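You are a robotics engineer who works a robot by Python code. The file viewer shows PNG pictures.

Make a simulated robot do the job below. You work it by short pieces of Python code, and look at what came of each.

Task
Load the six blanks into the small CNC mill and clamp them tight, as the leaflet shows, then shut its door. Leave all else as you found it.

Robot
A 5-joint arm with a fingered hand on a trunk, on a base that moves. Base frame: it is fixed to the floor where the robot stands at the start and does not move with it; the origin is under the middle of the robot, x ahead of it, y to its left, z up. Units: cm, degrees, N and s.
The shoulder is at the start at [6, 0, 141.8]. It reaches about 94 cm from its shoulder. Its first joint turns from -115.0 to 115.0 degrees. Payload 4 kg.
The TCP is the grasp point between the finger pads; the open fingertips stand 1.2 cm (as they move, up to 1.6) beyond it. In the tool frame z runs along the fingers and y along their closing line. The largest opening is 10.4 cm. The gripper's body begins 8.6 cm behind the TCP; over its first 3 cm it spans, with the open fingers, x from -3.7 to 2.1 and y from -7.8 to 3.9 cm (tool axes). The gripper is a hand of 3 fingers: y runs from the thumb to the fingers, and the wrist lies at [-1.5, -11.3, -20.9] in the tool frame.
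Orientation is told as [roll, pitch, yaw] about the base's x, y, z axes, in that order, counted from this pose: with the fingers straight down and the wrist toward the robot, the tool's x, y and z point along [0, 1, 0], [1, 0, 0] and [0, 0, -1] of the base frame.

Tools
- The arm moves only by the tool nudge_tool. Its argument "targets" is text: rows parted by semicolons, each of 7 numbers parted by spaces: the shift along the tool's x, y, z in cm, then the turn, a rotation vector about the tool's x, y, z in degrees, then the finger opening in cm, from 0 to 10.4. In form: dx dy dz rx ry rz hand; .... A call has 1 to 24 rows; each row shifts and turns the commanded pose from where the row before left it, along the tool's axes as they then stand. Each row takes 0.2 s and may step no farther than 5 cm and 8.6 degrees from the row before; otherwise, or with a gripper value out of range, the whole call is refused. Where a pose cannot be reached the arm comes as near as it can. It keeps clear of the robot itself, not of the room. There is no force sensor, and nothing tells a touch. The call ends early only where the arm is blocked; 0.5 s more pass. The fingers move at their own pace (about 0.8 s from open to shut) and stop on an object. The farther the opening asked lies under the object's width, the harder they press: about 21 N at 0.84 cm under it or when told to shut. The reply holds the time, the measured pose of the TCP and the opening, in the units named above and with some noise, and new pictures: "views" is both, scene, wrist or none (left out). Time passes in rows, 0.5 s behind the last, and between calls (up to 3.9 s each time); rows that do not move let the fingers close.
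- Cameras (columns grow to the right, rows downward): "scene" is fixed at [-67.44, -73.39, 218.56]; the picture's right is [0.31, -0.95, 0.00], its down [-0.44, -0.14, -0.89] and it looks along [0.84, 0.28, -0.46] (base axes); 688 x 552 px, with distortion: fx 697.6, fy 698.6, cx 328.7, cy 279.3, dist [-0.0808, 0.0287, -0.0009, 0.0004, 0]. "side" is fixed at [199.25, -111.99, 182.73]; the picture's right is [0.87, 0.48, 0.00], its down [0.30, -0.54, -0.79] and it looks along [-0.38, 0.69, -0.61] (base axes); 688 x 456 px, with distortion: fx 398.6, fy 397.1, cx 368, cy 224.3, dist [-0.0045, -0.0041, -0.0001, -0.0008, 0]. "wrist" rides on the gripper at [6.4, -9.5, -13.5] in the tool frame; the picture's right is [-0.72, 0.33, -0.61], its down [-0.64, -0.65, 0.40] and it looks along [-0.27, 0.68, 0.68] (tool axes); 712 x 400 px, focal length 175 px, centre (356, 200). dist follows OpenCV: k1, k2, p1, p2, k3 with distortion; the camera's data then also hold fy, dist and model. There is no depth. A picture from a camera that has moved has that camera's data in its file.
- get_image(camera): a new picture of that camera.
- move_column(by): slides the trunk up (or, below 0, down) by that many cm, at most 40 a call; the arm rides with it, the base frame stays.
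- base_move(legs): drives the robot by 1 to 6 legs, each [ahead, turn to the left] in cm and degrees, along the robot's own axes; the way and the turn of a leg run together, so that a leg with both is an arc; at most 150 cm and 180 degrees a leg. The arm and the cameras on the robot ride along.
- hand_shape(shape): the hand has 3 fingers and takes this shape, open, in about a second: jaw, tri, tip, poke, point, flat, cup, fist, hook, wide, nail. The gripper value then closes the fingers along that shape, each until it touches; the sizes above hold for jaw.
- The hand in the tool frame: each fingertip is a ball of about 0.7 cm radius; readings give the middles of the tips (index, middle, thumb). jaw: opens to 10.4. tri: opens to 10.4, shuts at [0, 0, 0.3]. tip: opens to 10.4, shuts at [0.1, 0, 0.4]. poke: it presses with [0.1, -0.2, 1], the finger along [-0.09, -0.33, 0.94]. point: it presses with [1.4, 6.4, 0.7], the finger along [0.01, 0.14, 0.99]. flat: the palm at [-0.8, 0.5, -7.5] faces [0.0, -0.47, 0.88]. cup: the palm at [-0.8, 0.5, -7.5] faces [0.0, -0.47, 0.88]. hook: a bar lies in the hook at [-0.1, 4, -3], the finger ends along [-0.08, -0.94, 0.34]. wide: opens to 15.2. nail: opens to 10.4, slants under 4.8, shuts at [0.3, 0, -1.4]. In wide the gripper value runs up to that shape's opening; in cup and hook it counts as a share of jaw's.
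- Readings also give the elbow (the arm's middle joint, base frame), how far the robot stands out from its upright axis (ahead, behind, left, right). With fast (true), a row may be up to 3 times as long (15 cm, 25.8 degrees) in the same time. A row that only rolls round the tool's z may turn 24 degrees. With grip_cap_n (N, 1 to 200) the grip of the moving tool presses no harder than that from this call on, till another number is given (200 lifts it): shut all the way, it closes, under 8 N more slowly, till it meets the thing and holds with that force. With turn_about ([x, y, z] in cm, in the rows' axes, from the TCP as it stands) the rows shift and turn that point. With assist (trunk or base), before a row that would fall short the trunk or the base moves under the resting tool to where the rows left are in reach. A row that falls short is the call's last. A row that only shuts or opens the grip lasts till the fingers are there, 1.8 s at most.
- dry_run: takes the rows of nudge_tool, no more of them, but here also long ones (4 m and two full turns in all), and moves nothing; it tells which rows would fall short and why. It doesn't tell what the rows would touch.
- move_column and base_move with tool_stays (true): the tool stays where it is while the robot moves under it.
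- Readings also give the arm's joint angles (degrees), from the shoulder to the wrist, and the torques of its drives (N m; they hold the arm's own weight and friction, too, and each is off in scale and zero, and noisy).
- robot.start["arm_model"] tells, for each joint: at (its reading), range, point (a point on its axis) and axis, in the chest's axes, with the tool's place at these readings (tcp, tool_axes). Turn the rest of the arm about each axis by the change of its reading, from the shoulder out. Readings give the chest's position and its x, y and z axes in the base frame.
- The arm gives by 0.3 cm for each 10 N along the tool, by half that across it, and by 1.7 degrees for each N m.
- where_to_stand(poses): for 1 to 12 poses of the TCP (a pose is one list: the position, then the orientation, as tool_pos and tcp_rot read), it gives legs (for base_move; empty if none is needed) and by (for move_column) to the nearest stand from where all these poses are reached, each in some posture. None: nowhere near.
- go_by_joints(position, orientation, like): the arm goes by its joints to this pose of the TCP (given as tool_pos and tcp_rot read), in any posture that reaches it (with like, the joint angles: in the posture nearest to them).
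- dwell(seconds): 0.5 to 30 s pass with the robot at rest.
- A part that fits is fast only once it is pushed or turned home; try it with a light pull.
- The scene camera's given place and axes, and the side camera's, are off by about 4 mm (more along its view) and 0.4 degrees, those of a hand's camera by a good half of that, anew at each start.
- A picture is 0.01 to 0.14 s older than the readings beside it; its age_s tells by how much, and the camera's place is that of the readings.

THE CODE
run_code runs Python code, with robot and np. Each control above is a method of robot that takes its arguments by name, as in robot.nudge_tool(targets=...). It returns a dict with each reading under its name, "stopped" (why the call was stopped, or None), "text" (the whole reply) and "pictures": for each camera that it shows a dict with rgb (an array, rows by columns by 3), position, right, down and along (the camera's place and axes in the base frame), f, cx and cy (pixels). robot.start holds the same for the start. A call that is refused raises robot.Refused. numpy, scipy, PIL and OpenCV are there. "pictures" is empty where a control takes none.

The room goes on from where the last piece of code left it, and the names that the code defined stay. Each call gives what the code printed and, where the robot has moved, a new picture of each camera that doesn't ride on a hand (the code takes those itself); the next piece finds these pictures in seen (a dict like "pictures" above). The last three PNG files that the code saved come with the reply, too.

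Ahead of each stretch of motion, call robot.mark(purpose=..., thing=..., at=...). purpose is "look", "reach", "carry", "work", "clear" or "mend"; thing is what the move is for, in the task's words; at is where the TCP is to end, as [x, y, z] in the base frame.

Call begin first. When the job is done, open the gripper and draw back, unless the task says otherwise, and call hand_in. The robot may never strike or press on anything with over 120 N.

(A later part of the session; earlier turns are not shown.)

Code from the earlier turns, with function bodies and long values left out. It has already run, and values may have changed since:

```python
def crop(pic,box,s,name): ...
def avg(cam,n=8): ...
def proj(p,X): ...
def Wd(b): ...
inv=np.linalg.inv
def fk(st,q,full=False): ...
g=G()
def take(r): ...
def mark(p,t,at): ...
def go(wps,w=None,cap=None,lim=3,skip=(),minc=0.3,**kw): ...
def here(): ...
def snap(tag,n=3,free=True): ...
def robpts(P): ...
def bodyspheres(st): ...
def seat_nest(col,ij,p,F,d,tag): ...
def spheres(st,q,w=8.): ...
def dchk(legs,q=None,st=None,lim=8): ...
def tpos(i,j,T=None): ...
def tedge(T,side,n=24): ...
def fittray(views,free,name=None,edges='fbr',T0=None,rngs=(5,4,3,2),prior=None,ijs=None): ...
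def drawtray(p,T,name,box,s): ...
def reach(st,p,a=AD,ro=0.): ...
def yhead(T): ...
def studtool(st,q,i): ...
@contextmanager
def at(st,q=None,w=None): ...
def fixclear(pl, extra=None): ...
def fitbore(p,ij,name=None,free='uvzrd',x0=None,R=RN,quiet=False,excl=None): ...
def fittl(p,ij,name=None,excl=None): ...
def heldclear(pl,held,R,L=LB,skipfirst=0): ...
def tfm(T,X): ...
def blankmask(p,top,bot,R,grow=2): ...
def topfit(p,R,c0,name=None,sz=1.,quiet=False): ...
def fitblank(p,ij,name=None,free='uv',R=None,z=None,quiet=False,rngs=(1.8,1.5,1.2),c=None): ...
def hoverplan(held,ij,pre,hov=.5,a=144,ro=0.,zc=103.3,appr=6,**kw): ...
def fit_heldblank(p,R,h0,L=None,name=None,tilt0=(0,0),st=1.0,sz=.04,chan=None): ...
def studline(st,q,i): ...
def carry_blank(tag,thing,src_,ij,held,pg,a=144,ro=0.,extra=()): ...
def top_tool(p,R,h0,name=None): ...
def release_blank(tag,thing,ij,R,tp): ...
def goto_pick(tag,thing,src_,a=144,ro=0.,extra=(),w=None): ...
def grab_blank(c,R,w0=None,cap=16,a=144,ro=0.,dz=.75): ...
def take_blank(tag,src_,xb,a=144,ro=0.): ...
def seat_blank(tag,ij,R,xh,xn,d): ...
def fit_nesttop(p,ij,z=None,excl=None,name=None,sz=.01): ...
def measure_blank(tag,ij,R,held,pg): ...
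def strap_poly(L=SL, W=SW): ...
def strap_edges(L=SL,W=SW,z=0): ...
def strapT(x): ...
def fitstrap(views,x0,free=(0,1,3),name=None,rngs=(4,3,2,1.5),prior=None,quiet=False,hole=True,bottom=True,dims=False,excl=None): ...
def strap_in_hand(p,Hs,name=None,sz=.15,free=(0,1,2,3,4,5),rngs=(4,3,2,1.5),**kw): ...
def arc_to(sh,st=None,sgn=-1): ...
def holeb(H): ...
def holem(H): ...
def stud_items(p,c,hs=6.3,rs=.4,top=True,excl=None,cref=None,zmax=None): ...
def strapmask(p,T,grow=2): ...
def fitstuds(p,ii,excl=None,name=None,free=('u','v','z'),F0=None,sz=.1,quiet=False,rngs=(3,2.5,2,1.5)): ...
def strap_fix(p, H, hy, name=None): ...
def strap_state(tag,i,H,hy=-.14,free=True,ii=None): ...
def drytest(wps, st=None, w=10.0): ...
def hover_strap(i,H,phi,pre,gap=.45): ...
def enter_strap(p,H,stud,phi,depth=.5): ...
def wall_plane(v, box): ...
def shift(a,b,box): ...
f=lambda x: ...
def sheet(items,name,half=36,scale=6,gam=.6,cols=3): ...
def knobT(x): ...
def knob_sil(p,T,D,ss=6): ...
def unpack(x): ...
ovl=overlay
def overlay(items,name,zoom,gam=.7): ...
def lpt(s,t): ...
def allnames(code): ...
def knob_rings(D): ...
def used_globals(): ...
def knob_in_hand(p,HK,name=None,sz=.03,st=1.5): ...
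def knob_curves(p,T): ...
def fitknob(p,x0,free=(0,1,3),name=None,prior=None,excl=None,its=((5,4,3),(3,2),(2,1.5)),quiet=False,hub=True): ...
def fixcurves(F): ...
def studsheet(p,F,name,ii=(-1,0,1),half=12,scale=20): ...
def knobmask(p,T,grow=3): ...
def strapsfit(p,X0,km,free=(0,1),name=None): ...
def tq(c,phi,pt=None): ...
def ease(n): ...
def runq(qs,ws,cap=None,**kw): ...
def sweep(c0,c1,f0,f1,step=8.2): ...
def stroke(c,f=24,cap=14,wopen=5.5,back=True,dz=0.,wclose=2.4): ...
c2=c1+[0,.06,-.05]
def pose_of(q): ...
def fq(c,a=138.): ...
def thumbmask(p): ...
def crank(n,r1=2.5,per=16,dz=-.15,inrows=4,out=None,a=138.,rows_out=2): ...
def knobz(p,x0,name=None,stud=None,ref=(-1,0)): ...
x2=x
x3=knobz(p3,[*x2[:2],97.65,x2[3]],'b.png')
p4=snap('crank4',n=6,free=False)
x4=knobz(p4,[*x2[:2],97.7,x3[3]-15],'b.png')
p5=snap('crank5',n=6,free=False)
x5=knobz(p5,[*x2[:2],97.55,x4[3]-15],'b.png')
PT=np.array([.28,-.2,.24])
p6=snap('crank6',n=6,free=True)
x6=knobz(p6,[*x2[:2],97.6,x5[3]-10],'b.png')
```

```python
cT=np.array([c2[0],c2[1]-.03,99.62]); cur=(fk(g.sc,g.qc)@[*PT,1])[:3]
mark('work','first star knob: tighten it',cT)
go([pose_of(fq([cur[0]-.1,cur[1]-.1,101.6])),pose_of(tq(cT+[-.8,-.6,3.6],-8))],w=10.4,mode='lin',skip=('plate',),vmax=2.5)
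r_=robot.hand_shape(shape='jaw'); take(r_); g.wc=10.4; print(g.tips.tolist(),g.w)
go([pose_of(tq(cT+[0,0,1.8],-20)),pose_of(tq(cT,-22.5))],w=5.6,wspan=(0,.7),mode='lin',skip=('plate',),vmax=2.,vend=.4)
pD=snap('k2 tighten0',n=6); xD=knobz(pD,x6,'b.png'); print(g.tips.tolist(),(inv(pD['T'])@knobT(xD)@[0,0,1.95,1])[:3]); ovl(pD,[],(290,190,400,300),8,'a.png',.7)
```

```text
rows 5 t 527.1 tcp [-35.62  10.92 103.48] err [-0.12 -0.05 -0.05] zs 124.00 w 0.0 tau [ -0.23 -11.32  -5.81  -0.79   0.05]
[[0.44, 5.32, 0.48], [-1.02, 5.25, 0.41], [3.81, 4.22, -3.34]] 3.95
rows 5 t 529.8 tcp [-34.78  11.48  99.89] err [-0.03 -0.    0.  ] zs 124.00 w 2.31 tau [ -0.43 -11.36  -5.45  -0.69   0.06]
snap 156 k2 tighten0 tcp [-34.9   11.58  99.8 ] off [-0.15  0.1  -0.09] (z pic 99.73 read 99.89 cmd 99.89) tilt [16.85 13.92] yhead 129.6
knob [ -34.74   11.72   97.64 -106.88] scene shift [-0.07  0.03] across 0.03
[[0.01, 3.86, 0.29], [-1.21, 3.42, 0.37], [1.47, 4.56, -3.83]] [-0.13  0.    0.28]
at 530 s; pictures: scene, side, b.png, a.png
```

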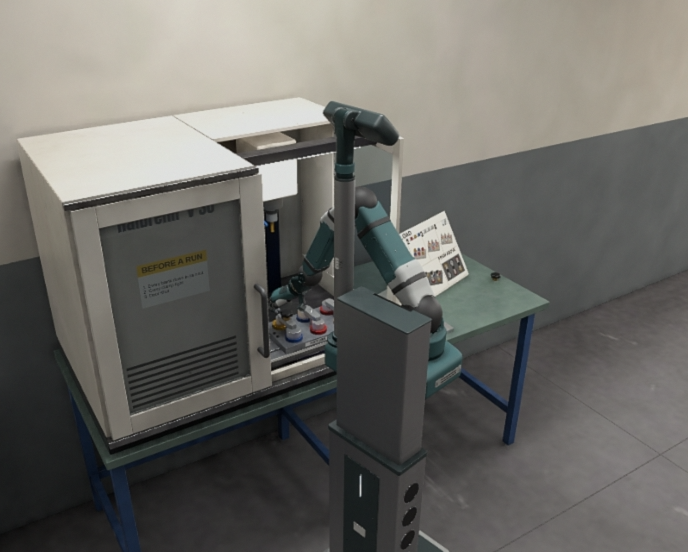

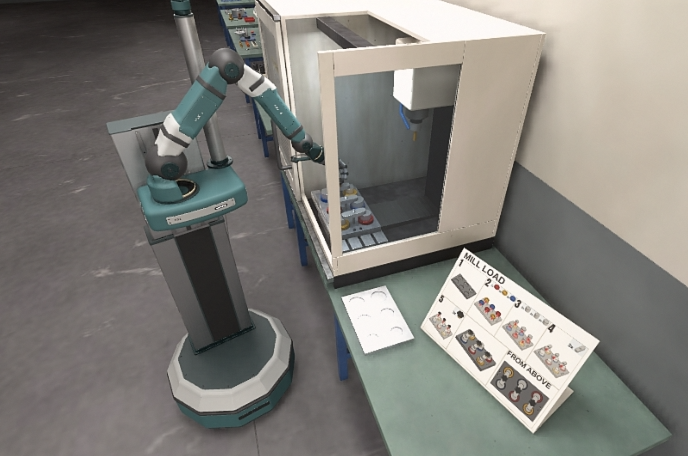

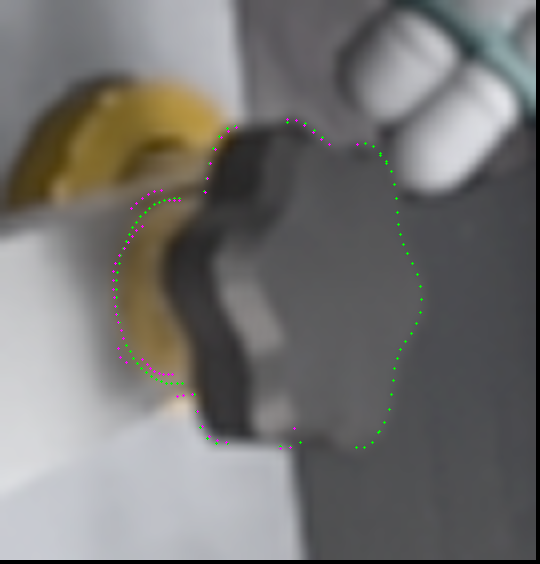

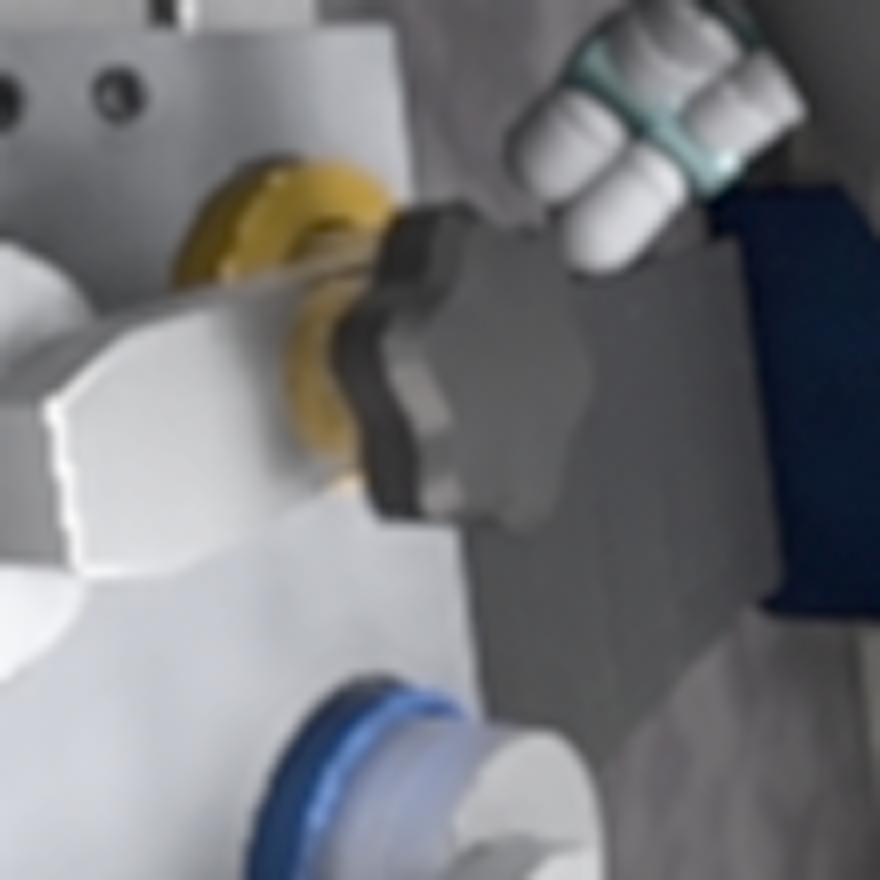

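```python
ovl(pD,[((pD['T']@[*t_,1])[:3],(255,0,0)) for t_ in g.tips],(260,60,560,330),4,'a.png',.55)
ovl(p6,[],(260,60,560,330),4,'b.png',.55)
ps=avg('scene',4); uv=proj(ps,Wd(here())).astype(int); crop(ps,(uv[0]-40,uv[1]-50,uv[0]+50,uv[1]+30),10,'c.png'); print(g.r['text'])
```

```text
time: 529.8
tool_pos: [121.7, 2.01, 99.89]
tcp_rot: [-22.5, -0.1, 88.2]
width: 2.31
shape: jaw
fingertips: [[0.01, 3.86, 0.29], [-1.21, 3.42, 0.37], [1.47, 4.56, -3.83]]
joint angles: [-89.5, 37.2, 0.0, 113.5, 0.0, -13.3, -34.4]
joint torques: [-0.43, -11.36, 0.37, -5.45, -0.01, -0.69, 0.06]
elbow: [104.78, -27.07, 149.13]
joints allow a turn about the tool's z of: [0.0, 0.0]
trunk travel left (down, up): [-75.4, 23.6]
robot x, y, heading: [87.93, -44.95, -28.3]
stands out: [28.6, 28.6, 63.6, 32.6]
chest position: [88.32, -45.08, 124.0]
chest axes: [[0.8816, -0.472, 0.0], [0.472, 0.8816, -0.0002], [0.0001, 0.0002, 1.0]]
at 533 s; pictures: a.png, b.png, c.png
```

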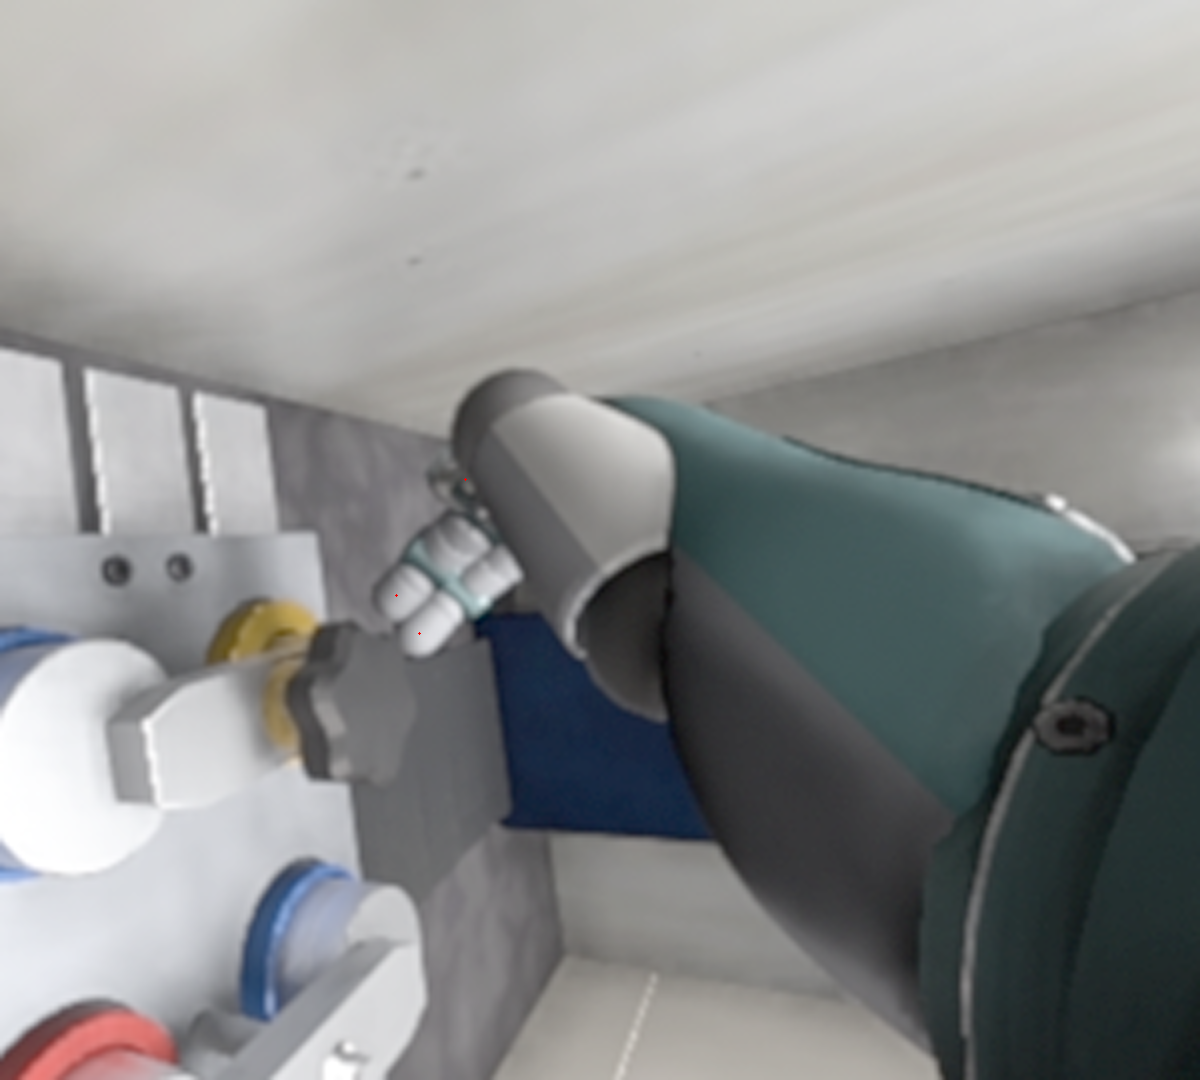

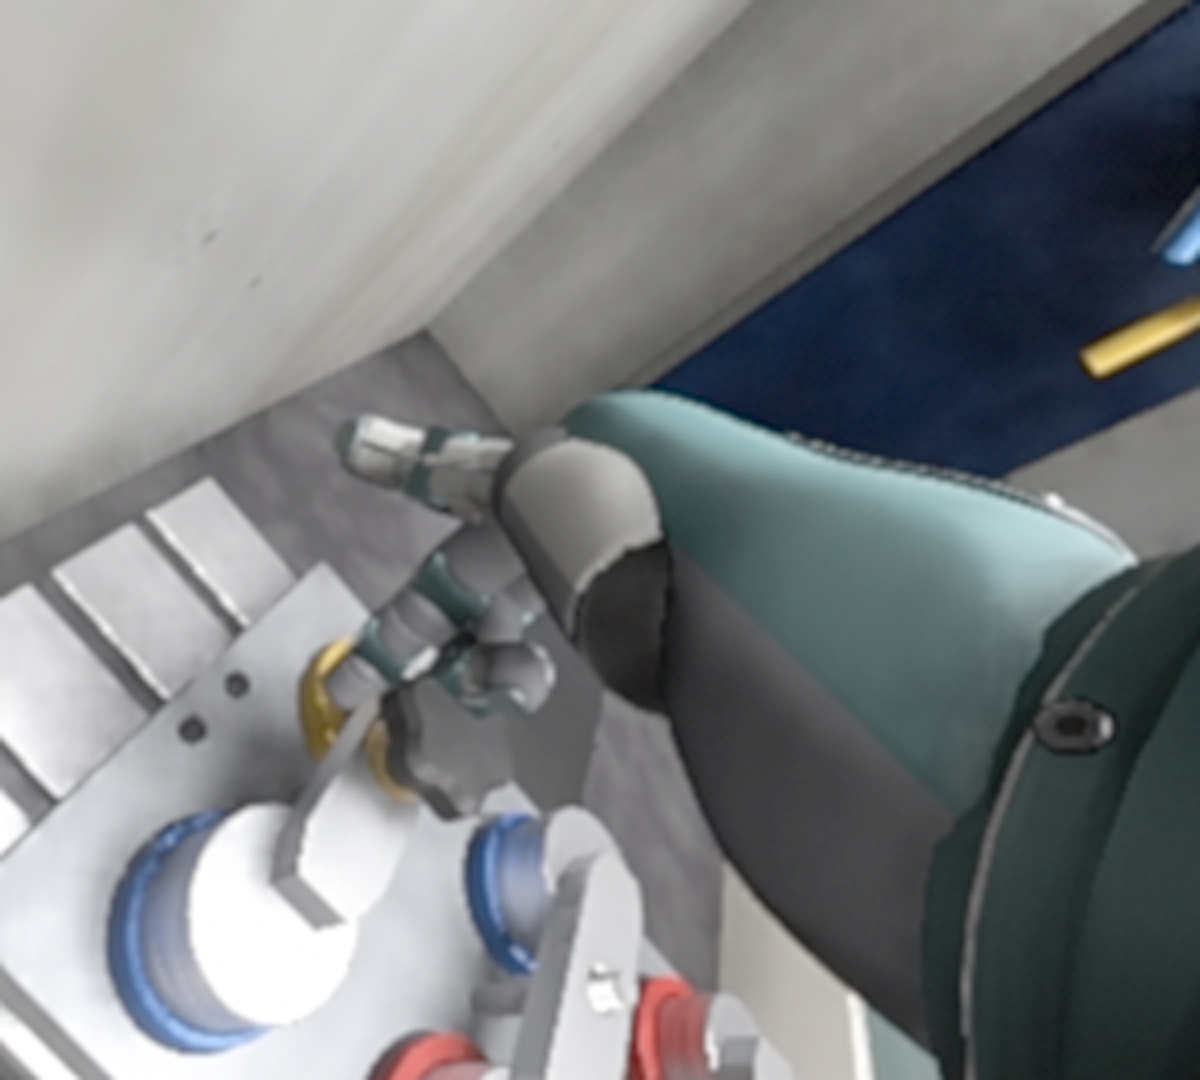

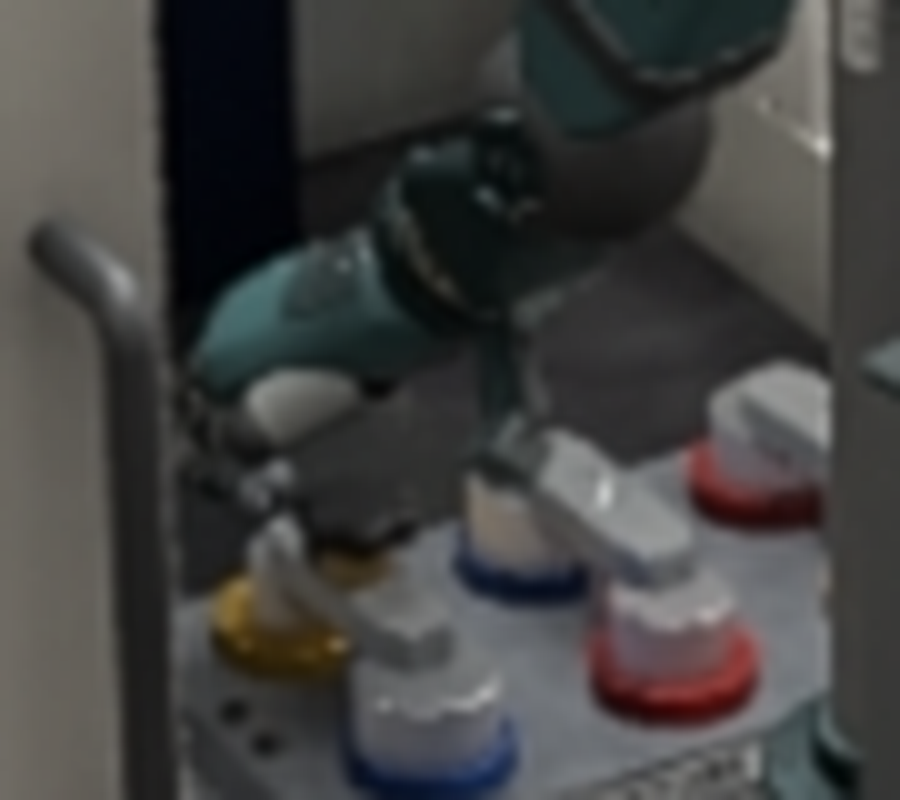

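```python
mark('mend','free the caught thumb',cT+[0,0,4])
go([pose_of(tq(cT+[0,0,2.],-21)),pose_of(tq(cT+[0,0,4.5],-17))],w=10.4,wspan=(0,.5),mode='lin',skip=('plate',),vmax=2.)
print(g.tips.tolist(),g.w)
p=snap('thumb',n=3); ovl(p,[((p['T']@[*t_,1])[:3],(255,0,0)) for t_ in g.tips],(260,60,560,330),4,'a.png',.55)
```

```text
rows 4 t 534.4 tcp [-34.74  11.42 104.47] err [-0.   -0.1   0.06] zs 124.00 w 4.33 tau [ -0.36 -10.83  -5.75  -0.81  -0.02]
[[-0.32, 6.18, 0.01], [-1.47, 5.85, 0.47], [1.26, 4.54, -4.0]] 4.33
snap 157 thumb tcp [-34.96  11.54 104.4 ] off [-0.22  0.03 -0.01] (z pic 104.41 read 104.47 cmd 104.41) tilt [14.11  9.34] yhead 123.6
at 535 s; pictures: scene, side, a.png
```

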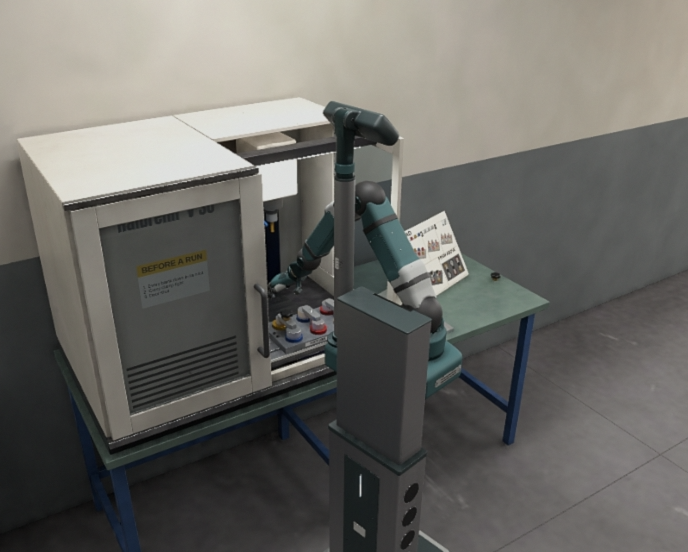

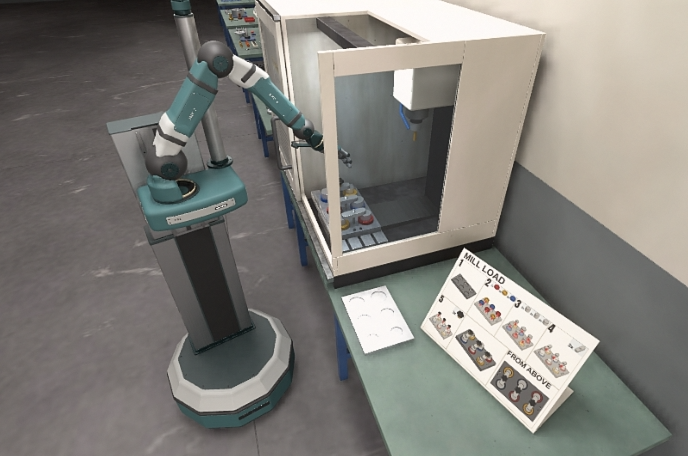

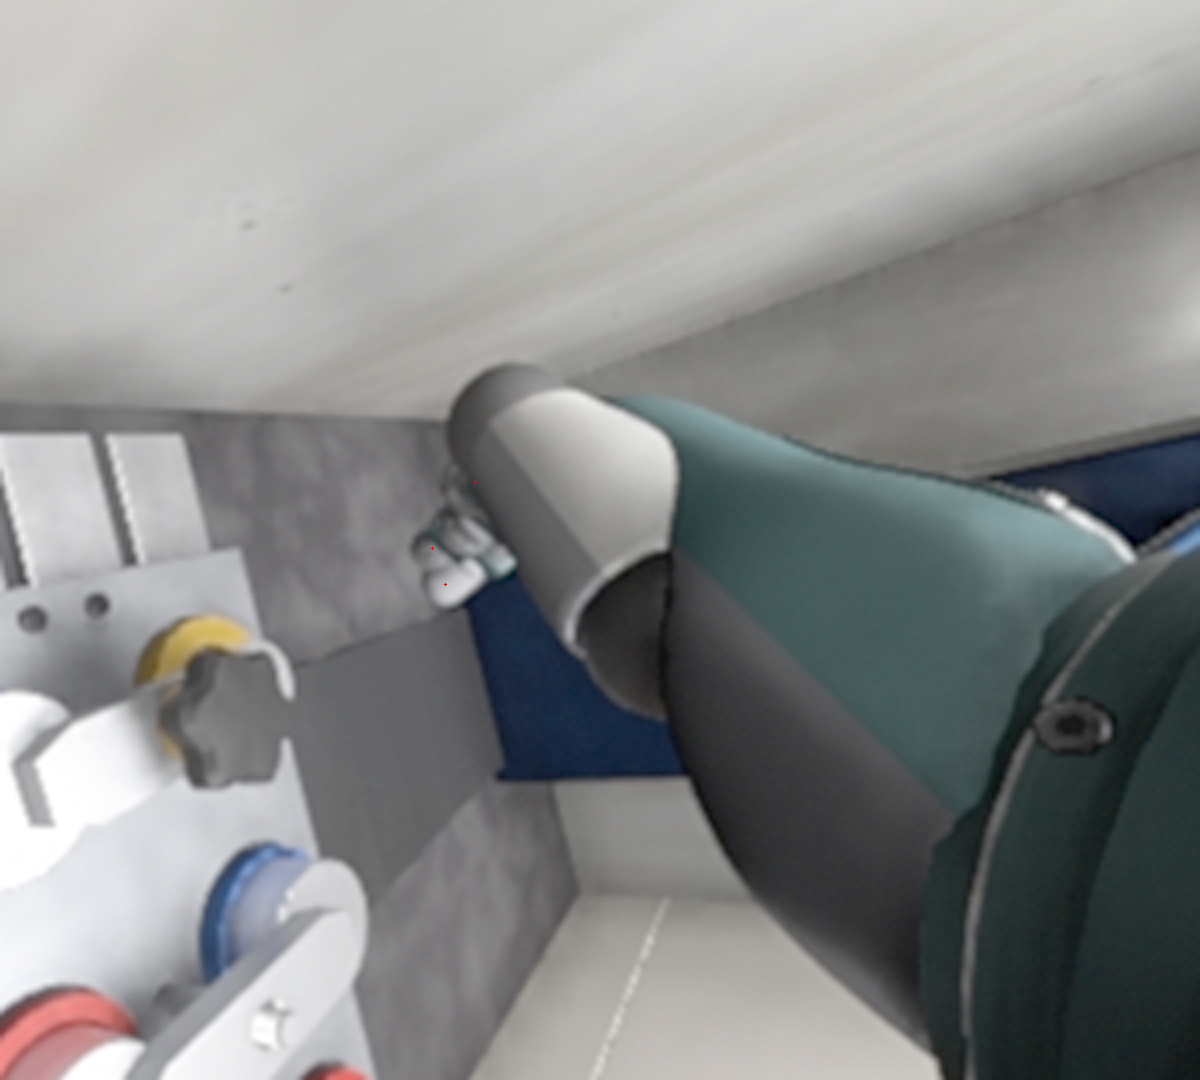

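```python
r_=robot.hand_shape(shape='wide'); take(r_); print(r_['text'])
p=snap('thumb',n=3); ovl(p,[((p['T']@[*t_,1])[:3],(255,0,0)) for t_ in g.tips],(260,60,560,330),4,'a.png',.55)
```

```text
time: 537.6
tool_pos: [121.7, 1.93, 104.42]
tcp_rot: [-17.1, -0.1, 82.1]
width: 6.81
shape: wide
fingertips: [[0.3, 8.07, -1.26], [-1.23, 7.96, -1.1], [-0.57, 4.26, -4.19]]
joint angles: [-89.0, 31.5, 0.0, 112.1, 0.0, -3.9, -27.1]
joint torques: [-0.42, -11.19, 0.48, -5.98, 0.0, -0.8, 0.03]
elbow: [103.77, -29.49, 151.0]
trunk travel left (down, up): [-75.4, 23.6]
robot x, y, heading: [87.93, -44.95, -28.3]
stands out: [28.6, 28.6, 66.6, 32.6]
chest position: [88.33, -45.07, 124.0]
chest axes: [[0.8816, -0.472, 0.0], [0.472, 0.8816, -0.0002], [0.0001, 0.0002, 1.0]]
snap 158 thumb tcp [-34.95  11.54 104.38] off [-0.22  0.02 -0.03] (z pic 104.39 read 104.42 cmd 104.41) tilt [14.12  9.35] yhead 123.6
at 538 s; pictures: scene, side, a.png
```

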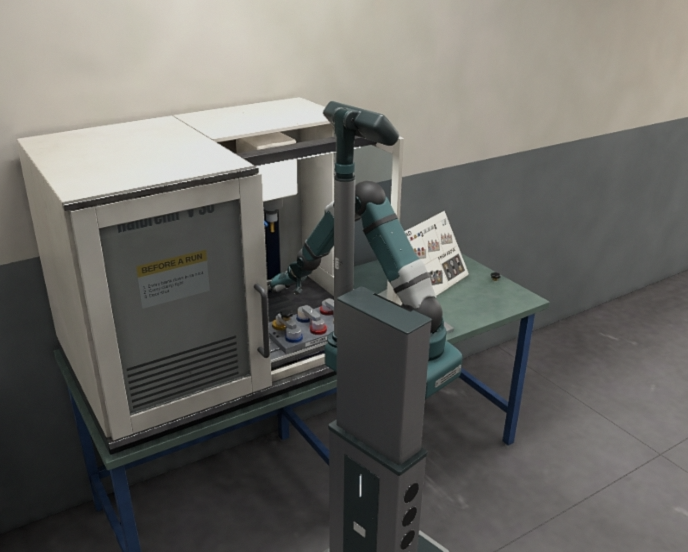

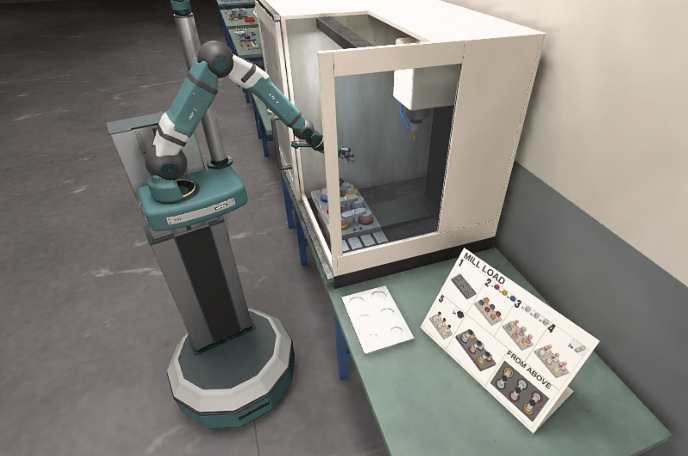

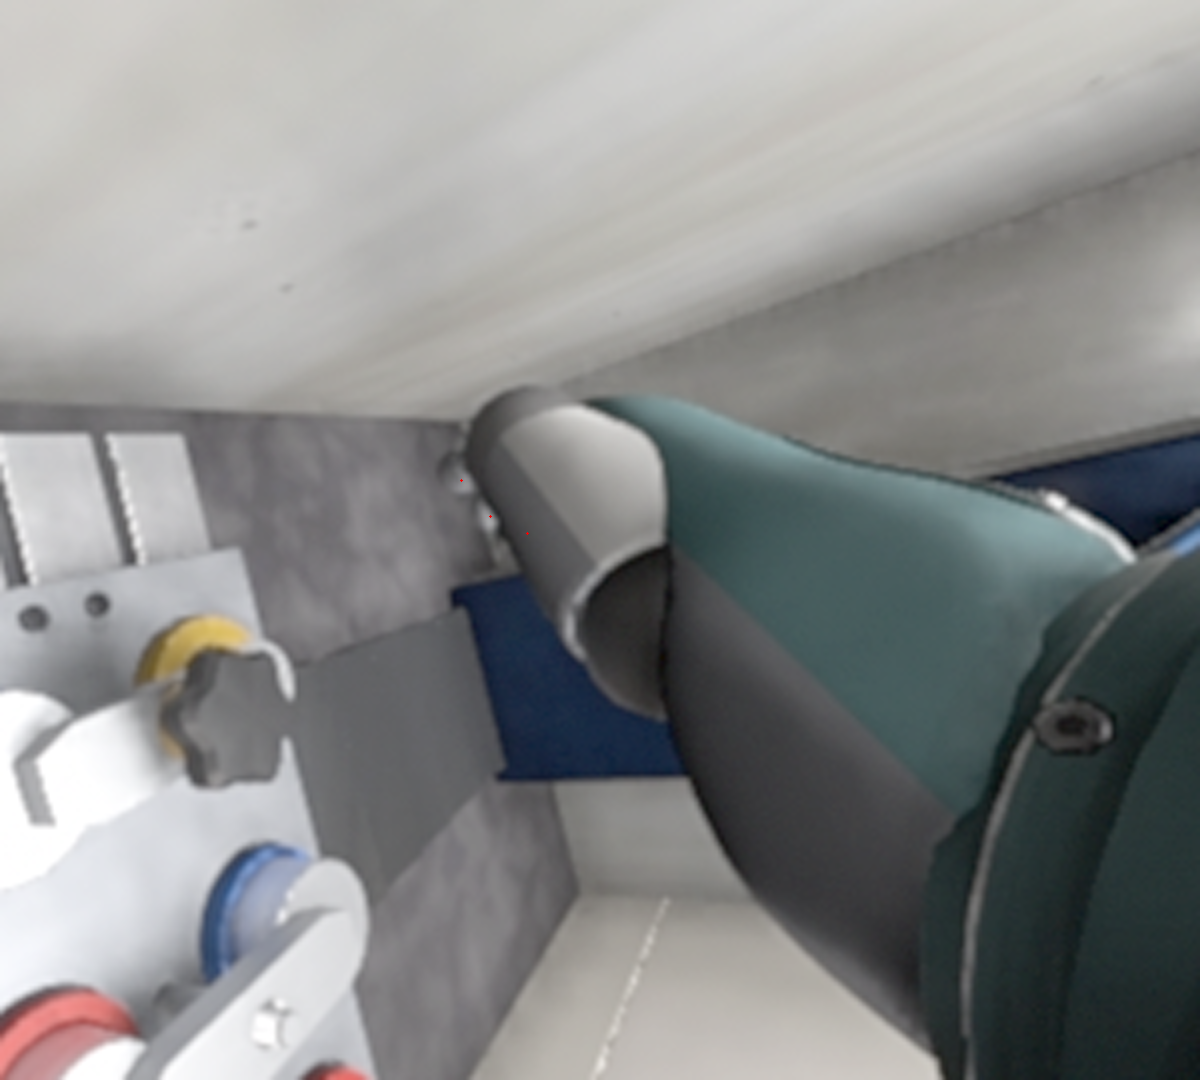

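```python
r_=robot.nudge_tool(targets='0 0 0 0 0 0 15.2',grip_cap_n=200); take(r_); g.wc=15.2; print(r_['text'])
p=snap('thumb',n=3); ovl(p,[((p['T']@[*t_,1])[:3],(255,0,0)) for t_ in g.tips],(260,60,560,330),4,'a.png',.55)
```

```text
time: 540.6
tool_pos: [121.7, 1.93, 104.42]
tcp_rot: [-17.1, -0.1, 82.1]
width: 6.98
shape: wide
fingertips: [[0.61, 8.19, -1.45], [-1.07, 8.23, -1.26], [-0.7, 4.2, -4.2]]
joint angles: [-89.0, 31.5, 0.0, 112.1, 0.0, -3.9, -27.1]
joint torques: [-0.44, -11.14, 0.34, -5.88, 0.02, -0.82, 0.04]
elbow: [103.77, -29.49, 151.0]
joints allow a turn about the tool's z of: [0.0, 0.0]
trunk travel left (down, up): [-75.4, 23.6]
robot x, y, heading: [87.93, -44.95, -28.3]
stands out: [28.6, 28.6, 66.7, 32.6]
chest position: [88.33, -45.07, 124.0]
chest axes: [[0.8816, -0.472, 0.0], [0.472, 0.8816, -0.0002], [0.0001, 0.0002, 1.0]]
snap 159 thumb tcp [-34.95  11.54 104.38] off [-0.21  0.02 -0.03] (z pic 104.39 read 104.42 cmd 104.41) tilt [14.12  9.34] yhead 123.6
at 541 s; pictures: scene, side, a.png
```

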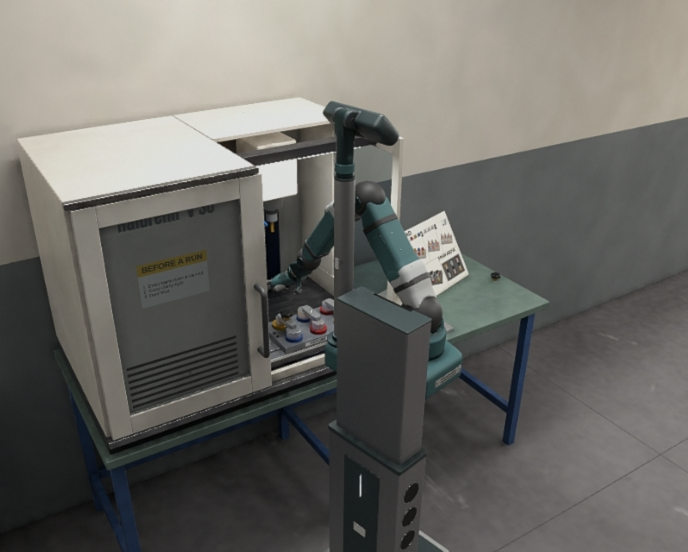

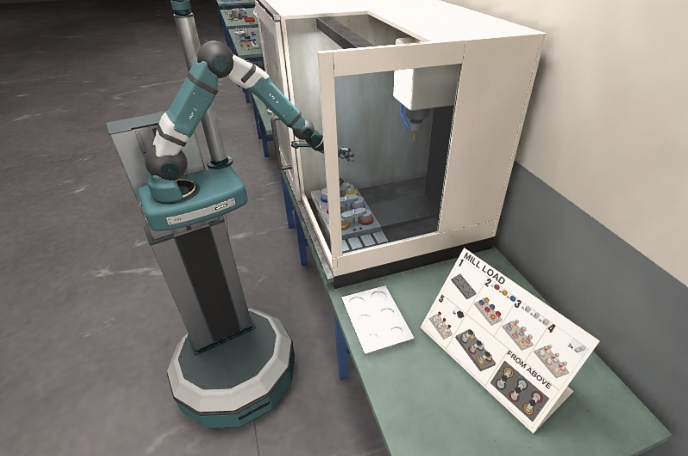

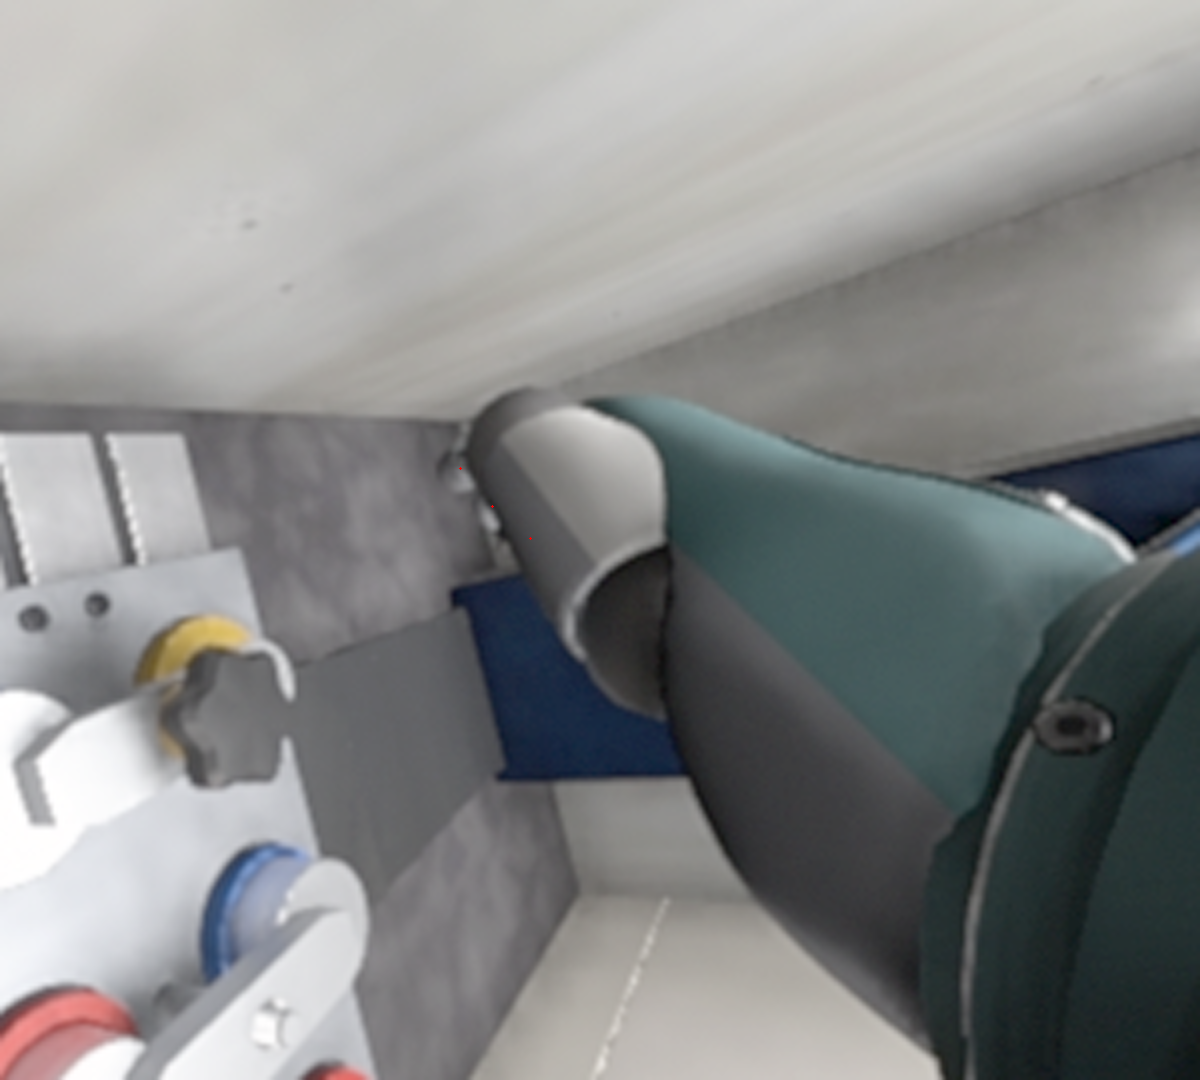

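```python
r_=robot.hand_shape(shape='flat'); take(r_); print(r_['text'])
p=snap('thumb',n=3); ovl(p,[((p['T']@[*t_,1])[:3],(255,0,0)) for t_ in g.tips],(260,60,560,330),4,'a.png',.55)
```

```text
time: 543.8
tool_pos: [121.7, 1.92, 104.42]
tcp_rot: [-17.1, -0.1, 82.1]
width: 9.6
shape: flat
fingertips: [[1.17, 9.56, -2.35], [-1.11, 10.51, -1.92], [5.33, 4.61, -4.04]]
joint angles: [-89.0, 31.5, 0.0, 112.1, 0.0, -3.9, -27.1]
joint torques: [-0.34, -11.22, 0.37, -6.05, 0.04, -0.83, 0.08]
elbow: [103.77, -29.49, 151.0]
trunk travel left (down, up): [-75.4, 23.6]
robot x, y, heading: [87.93, -44.95, -28.3]
stands out: [28.6, 28.6, 68.5, 32.6]
chest position: [88.33, -45.07, 124.0]
chest axes: [[0.8816, -0.472, 0.0], [0.472, 0.8816, -0.0003], [0.0001, 0.0002, 1.0]]
snap 160 thumb tcp [-34.95  11.54 104.38] off [-0.21  0.03 -0.02] (z pic 104.40 read 104.42 cmd 104.41) tilt [14.12  9.33] yhead 123.6
at 544 s; pictures: scene, side, a.png
```

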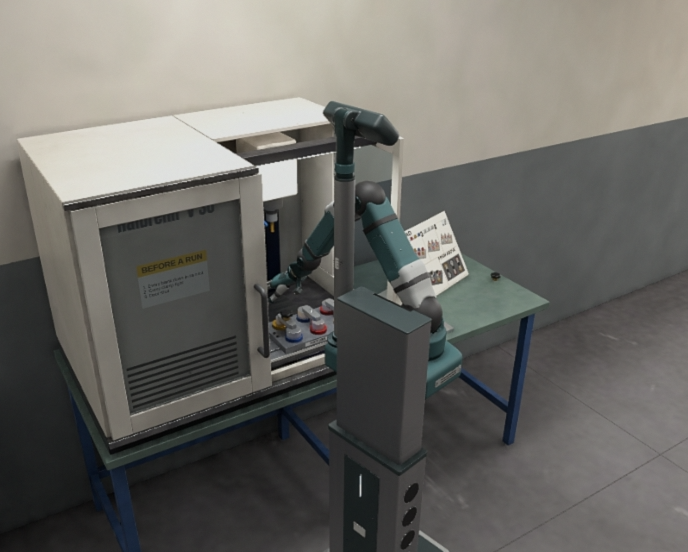

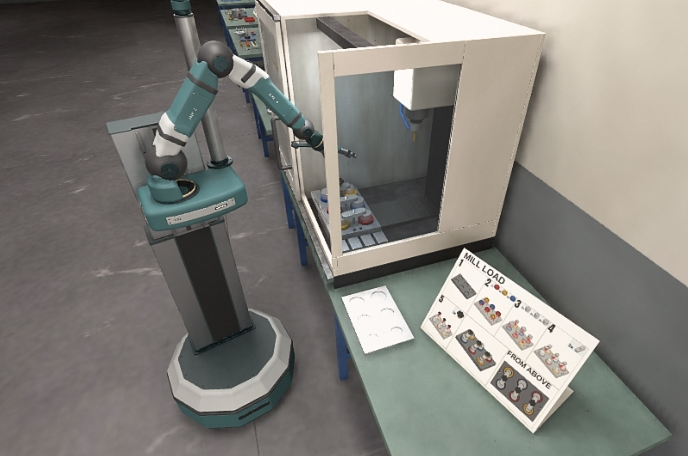

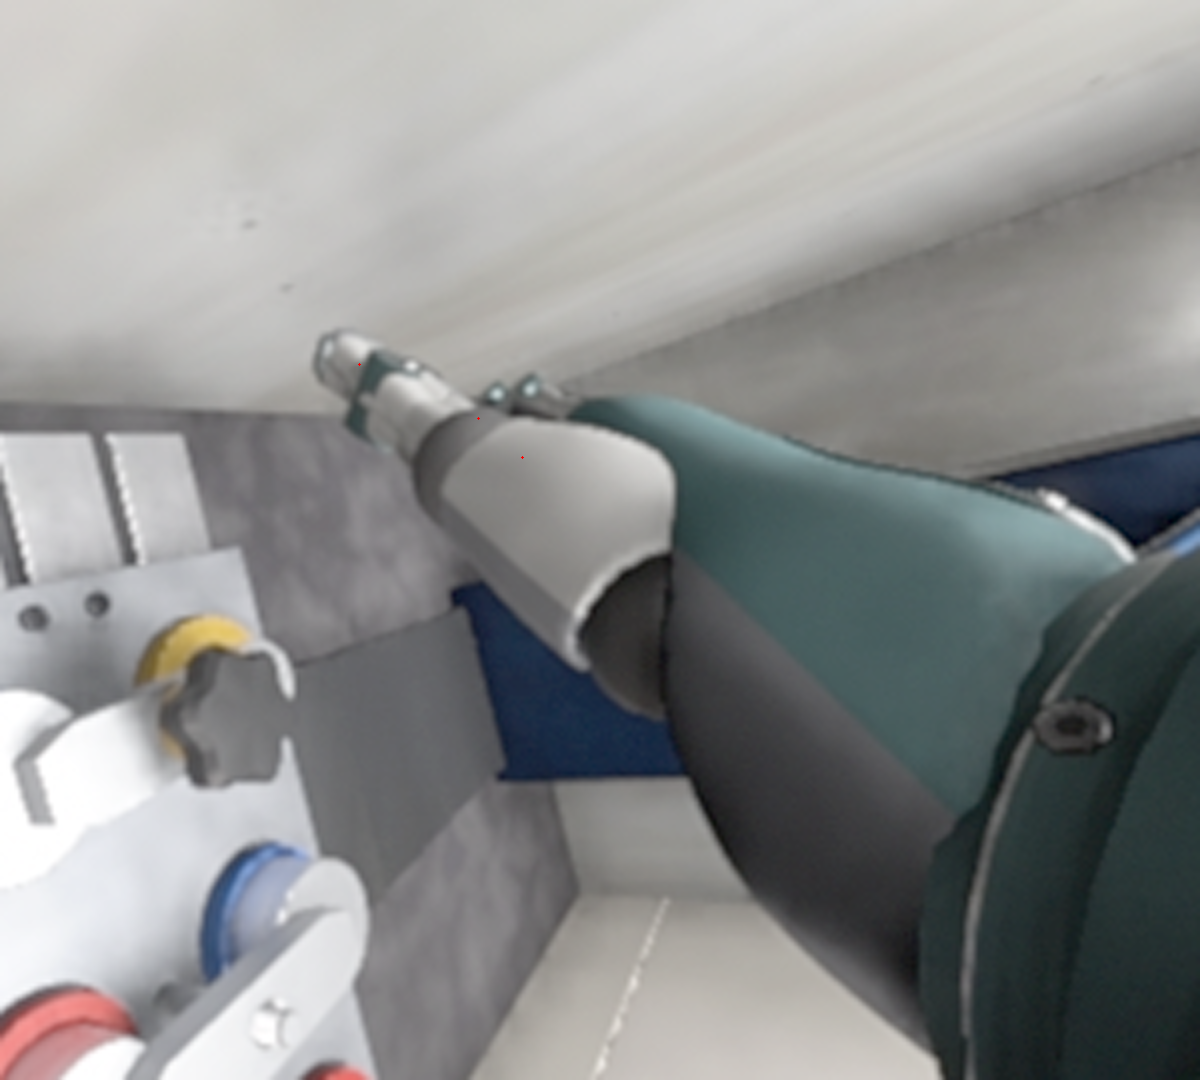

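```python
r_=robot.hand_shape(shape='jaw'); take(r_); g.wc=10.4; print(r_['text'])
p=snap('thumb',n=3); ovl(p,[((p['T']@[*t_,1])[:3],(255,0,0)) for t_ in g.tips],(260,60,560,330),4,'a.png',.55)
```

```text
time: 544.7
tool_pos: [121.69, 1.92, 104.42]
tcp_rot: [-17.2, -0.1, 82.1]
width: 9.83
shape: jaw
fingertips: [[0.61, 6.01, 0.17], [-0.98, 6.29, 0.41], [0.82, -5.31, 0.39]]
joint angles: [-89.0, 31.5, 0.0, 112.1, 0.0, -3.9, -27.1]
joint torques: [-0.31, -11.29, 0.38, -5.94, 0.02, -0.64, -0.01]
elbow: [103.77, -29.49, 151.0]
trunk travel left (down, up): [-75.4, 23.6]
robot x, y, heading: [87.93, -44.95, -28.3]
stands out: [28.6, 28.6, 65.0, 32.6]
chest position: [88.33, -45.07, 124.0]
chest axes: [[0.8816, -0.472, 0.0], [0.472, 0.8816, -0.0002], [0.0001, 0.0002, 1.0]]
snap 161 thumb tcp [-34.96  11.53 104.38] off [-0.22  0.02 -0.03] (z pic 104.39 read 104.42 cmd 104.41) tilt [14.12  9.34] yhead 123.6
at 545 s; pictures: scene, side, a.png
```

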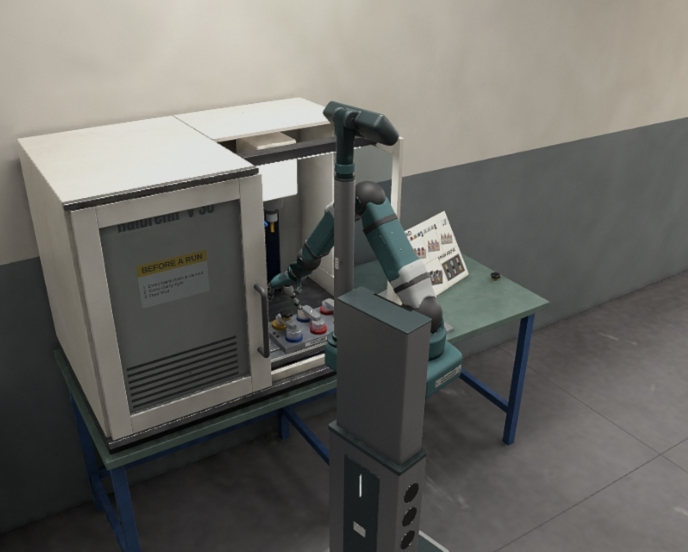

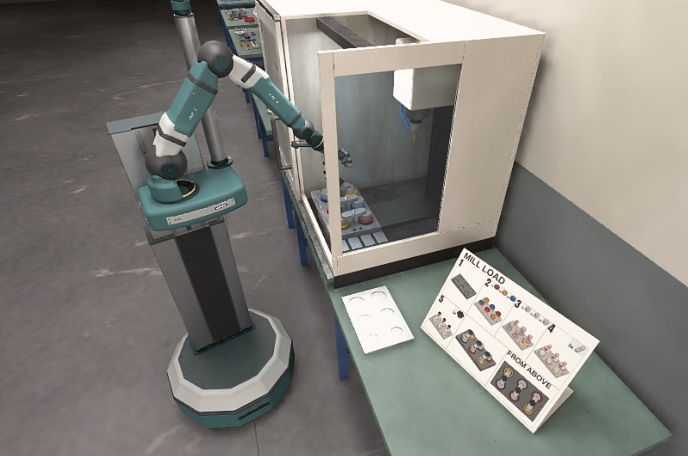

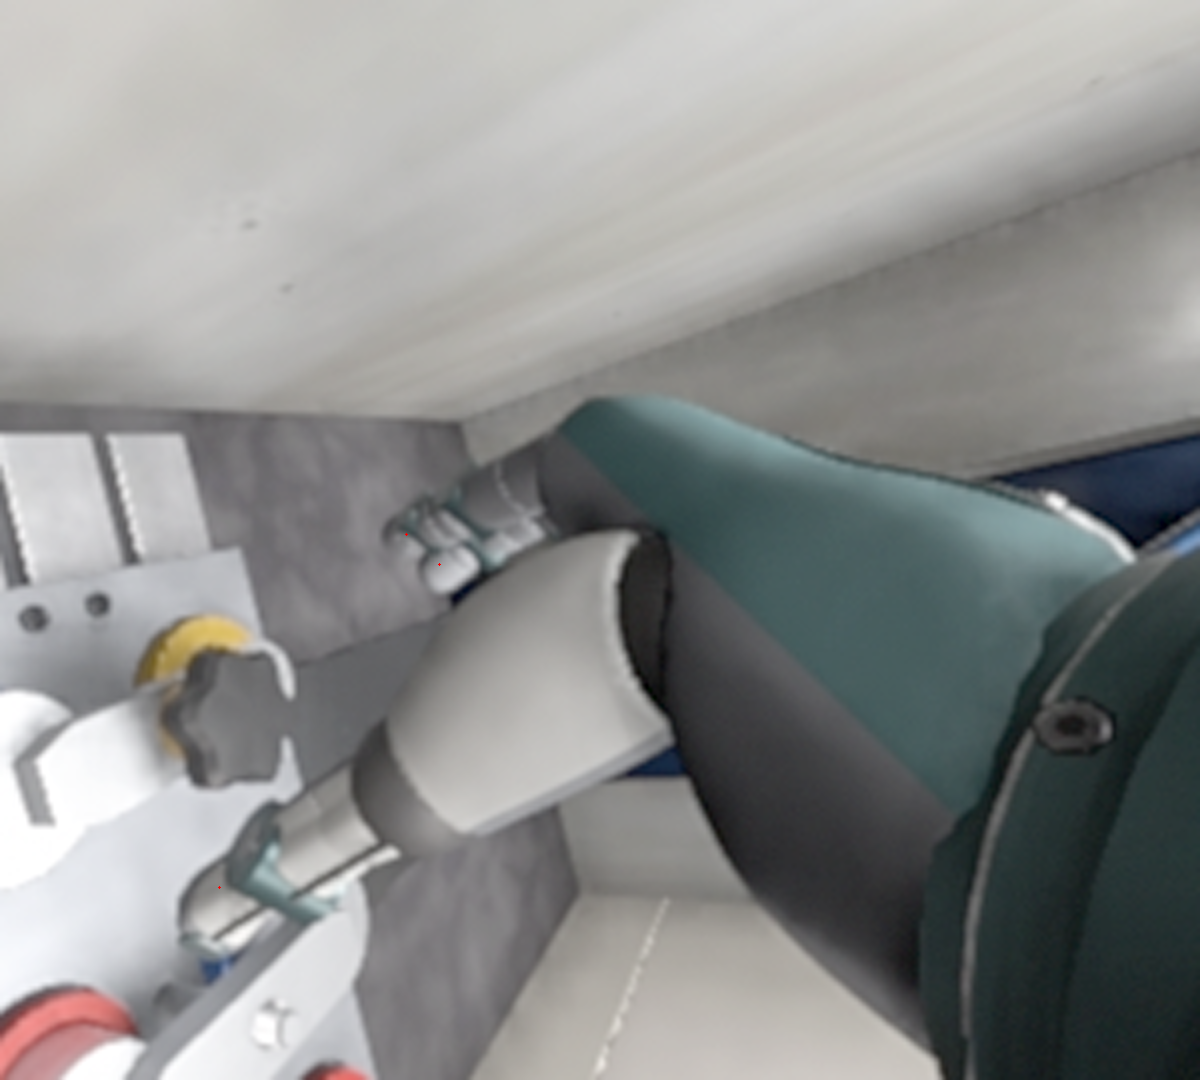

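```python
mark('work','first star knob: tighten it',cT)
go([pose_of(tq(cT+[0,0,2.],-21)),pose_of(tq(cT,-22.5))],w=6.,wspan=(0,.6),mode='lin',skip=('plate',),vmax=1.6,vend=.4)
pD=snap('k2 tighten0',n=6); xD=knobz(pD,x6,'b.png'); print(g.tips.tolist(),(inv(pD['T'])@knobT(xD)@[0,0,1.95,1])[:3]); ovl(pD,[],(290,190,400,300),8,'a.png',.7)
```

```text
rows 4 t 546.1 tcp [-34.77  11.6   99.8 ] err [-0.02  0.12 -0.09] zs 124.00 w 5.46 tau [ -0.56 -11.81  -4.79  -0.78   0.04]
snap 162 k2 tighten0 tcp [-34.89  11.64  99.81] off [-0.14  0.16 -0.08] (z pic 99.80 read 99.80 cmd 99.89) tilt [16.84 14.06] yhead 129.6
knob [ -34.72   11.8    97.66 -107.07] scene shift [-0.04  0.1 ] across 0.04
[[0.65, 3.55, 0.43], [-1.07, 3.76, 0.38], [-0.01, -3.17, 0.35]] [-0.14  0.01  0.28]
at 546 s; pictures: scene, side, b.png, a.png
```

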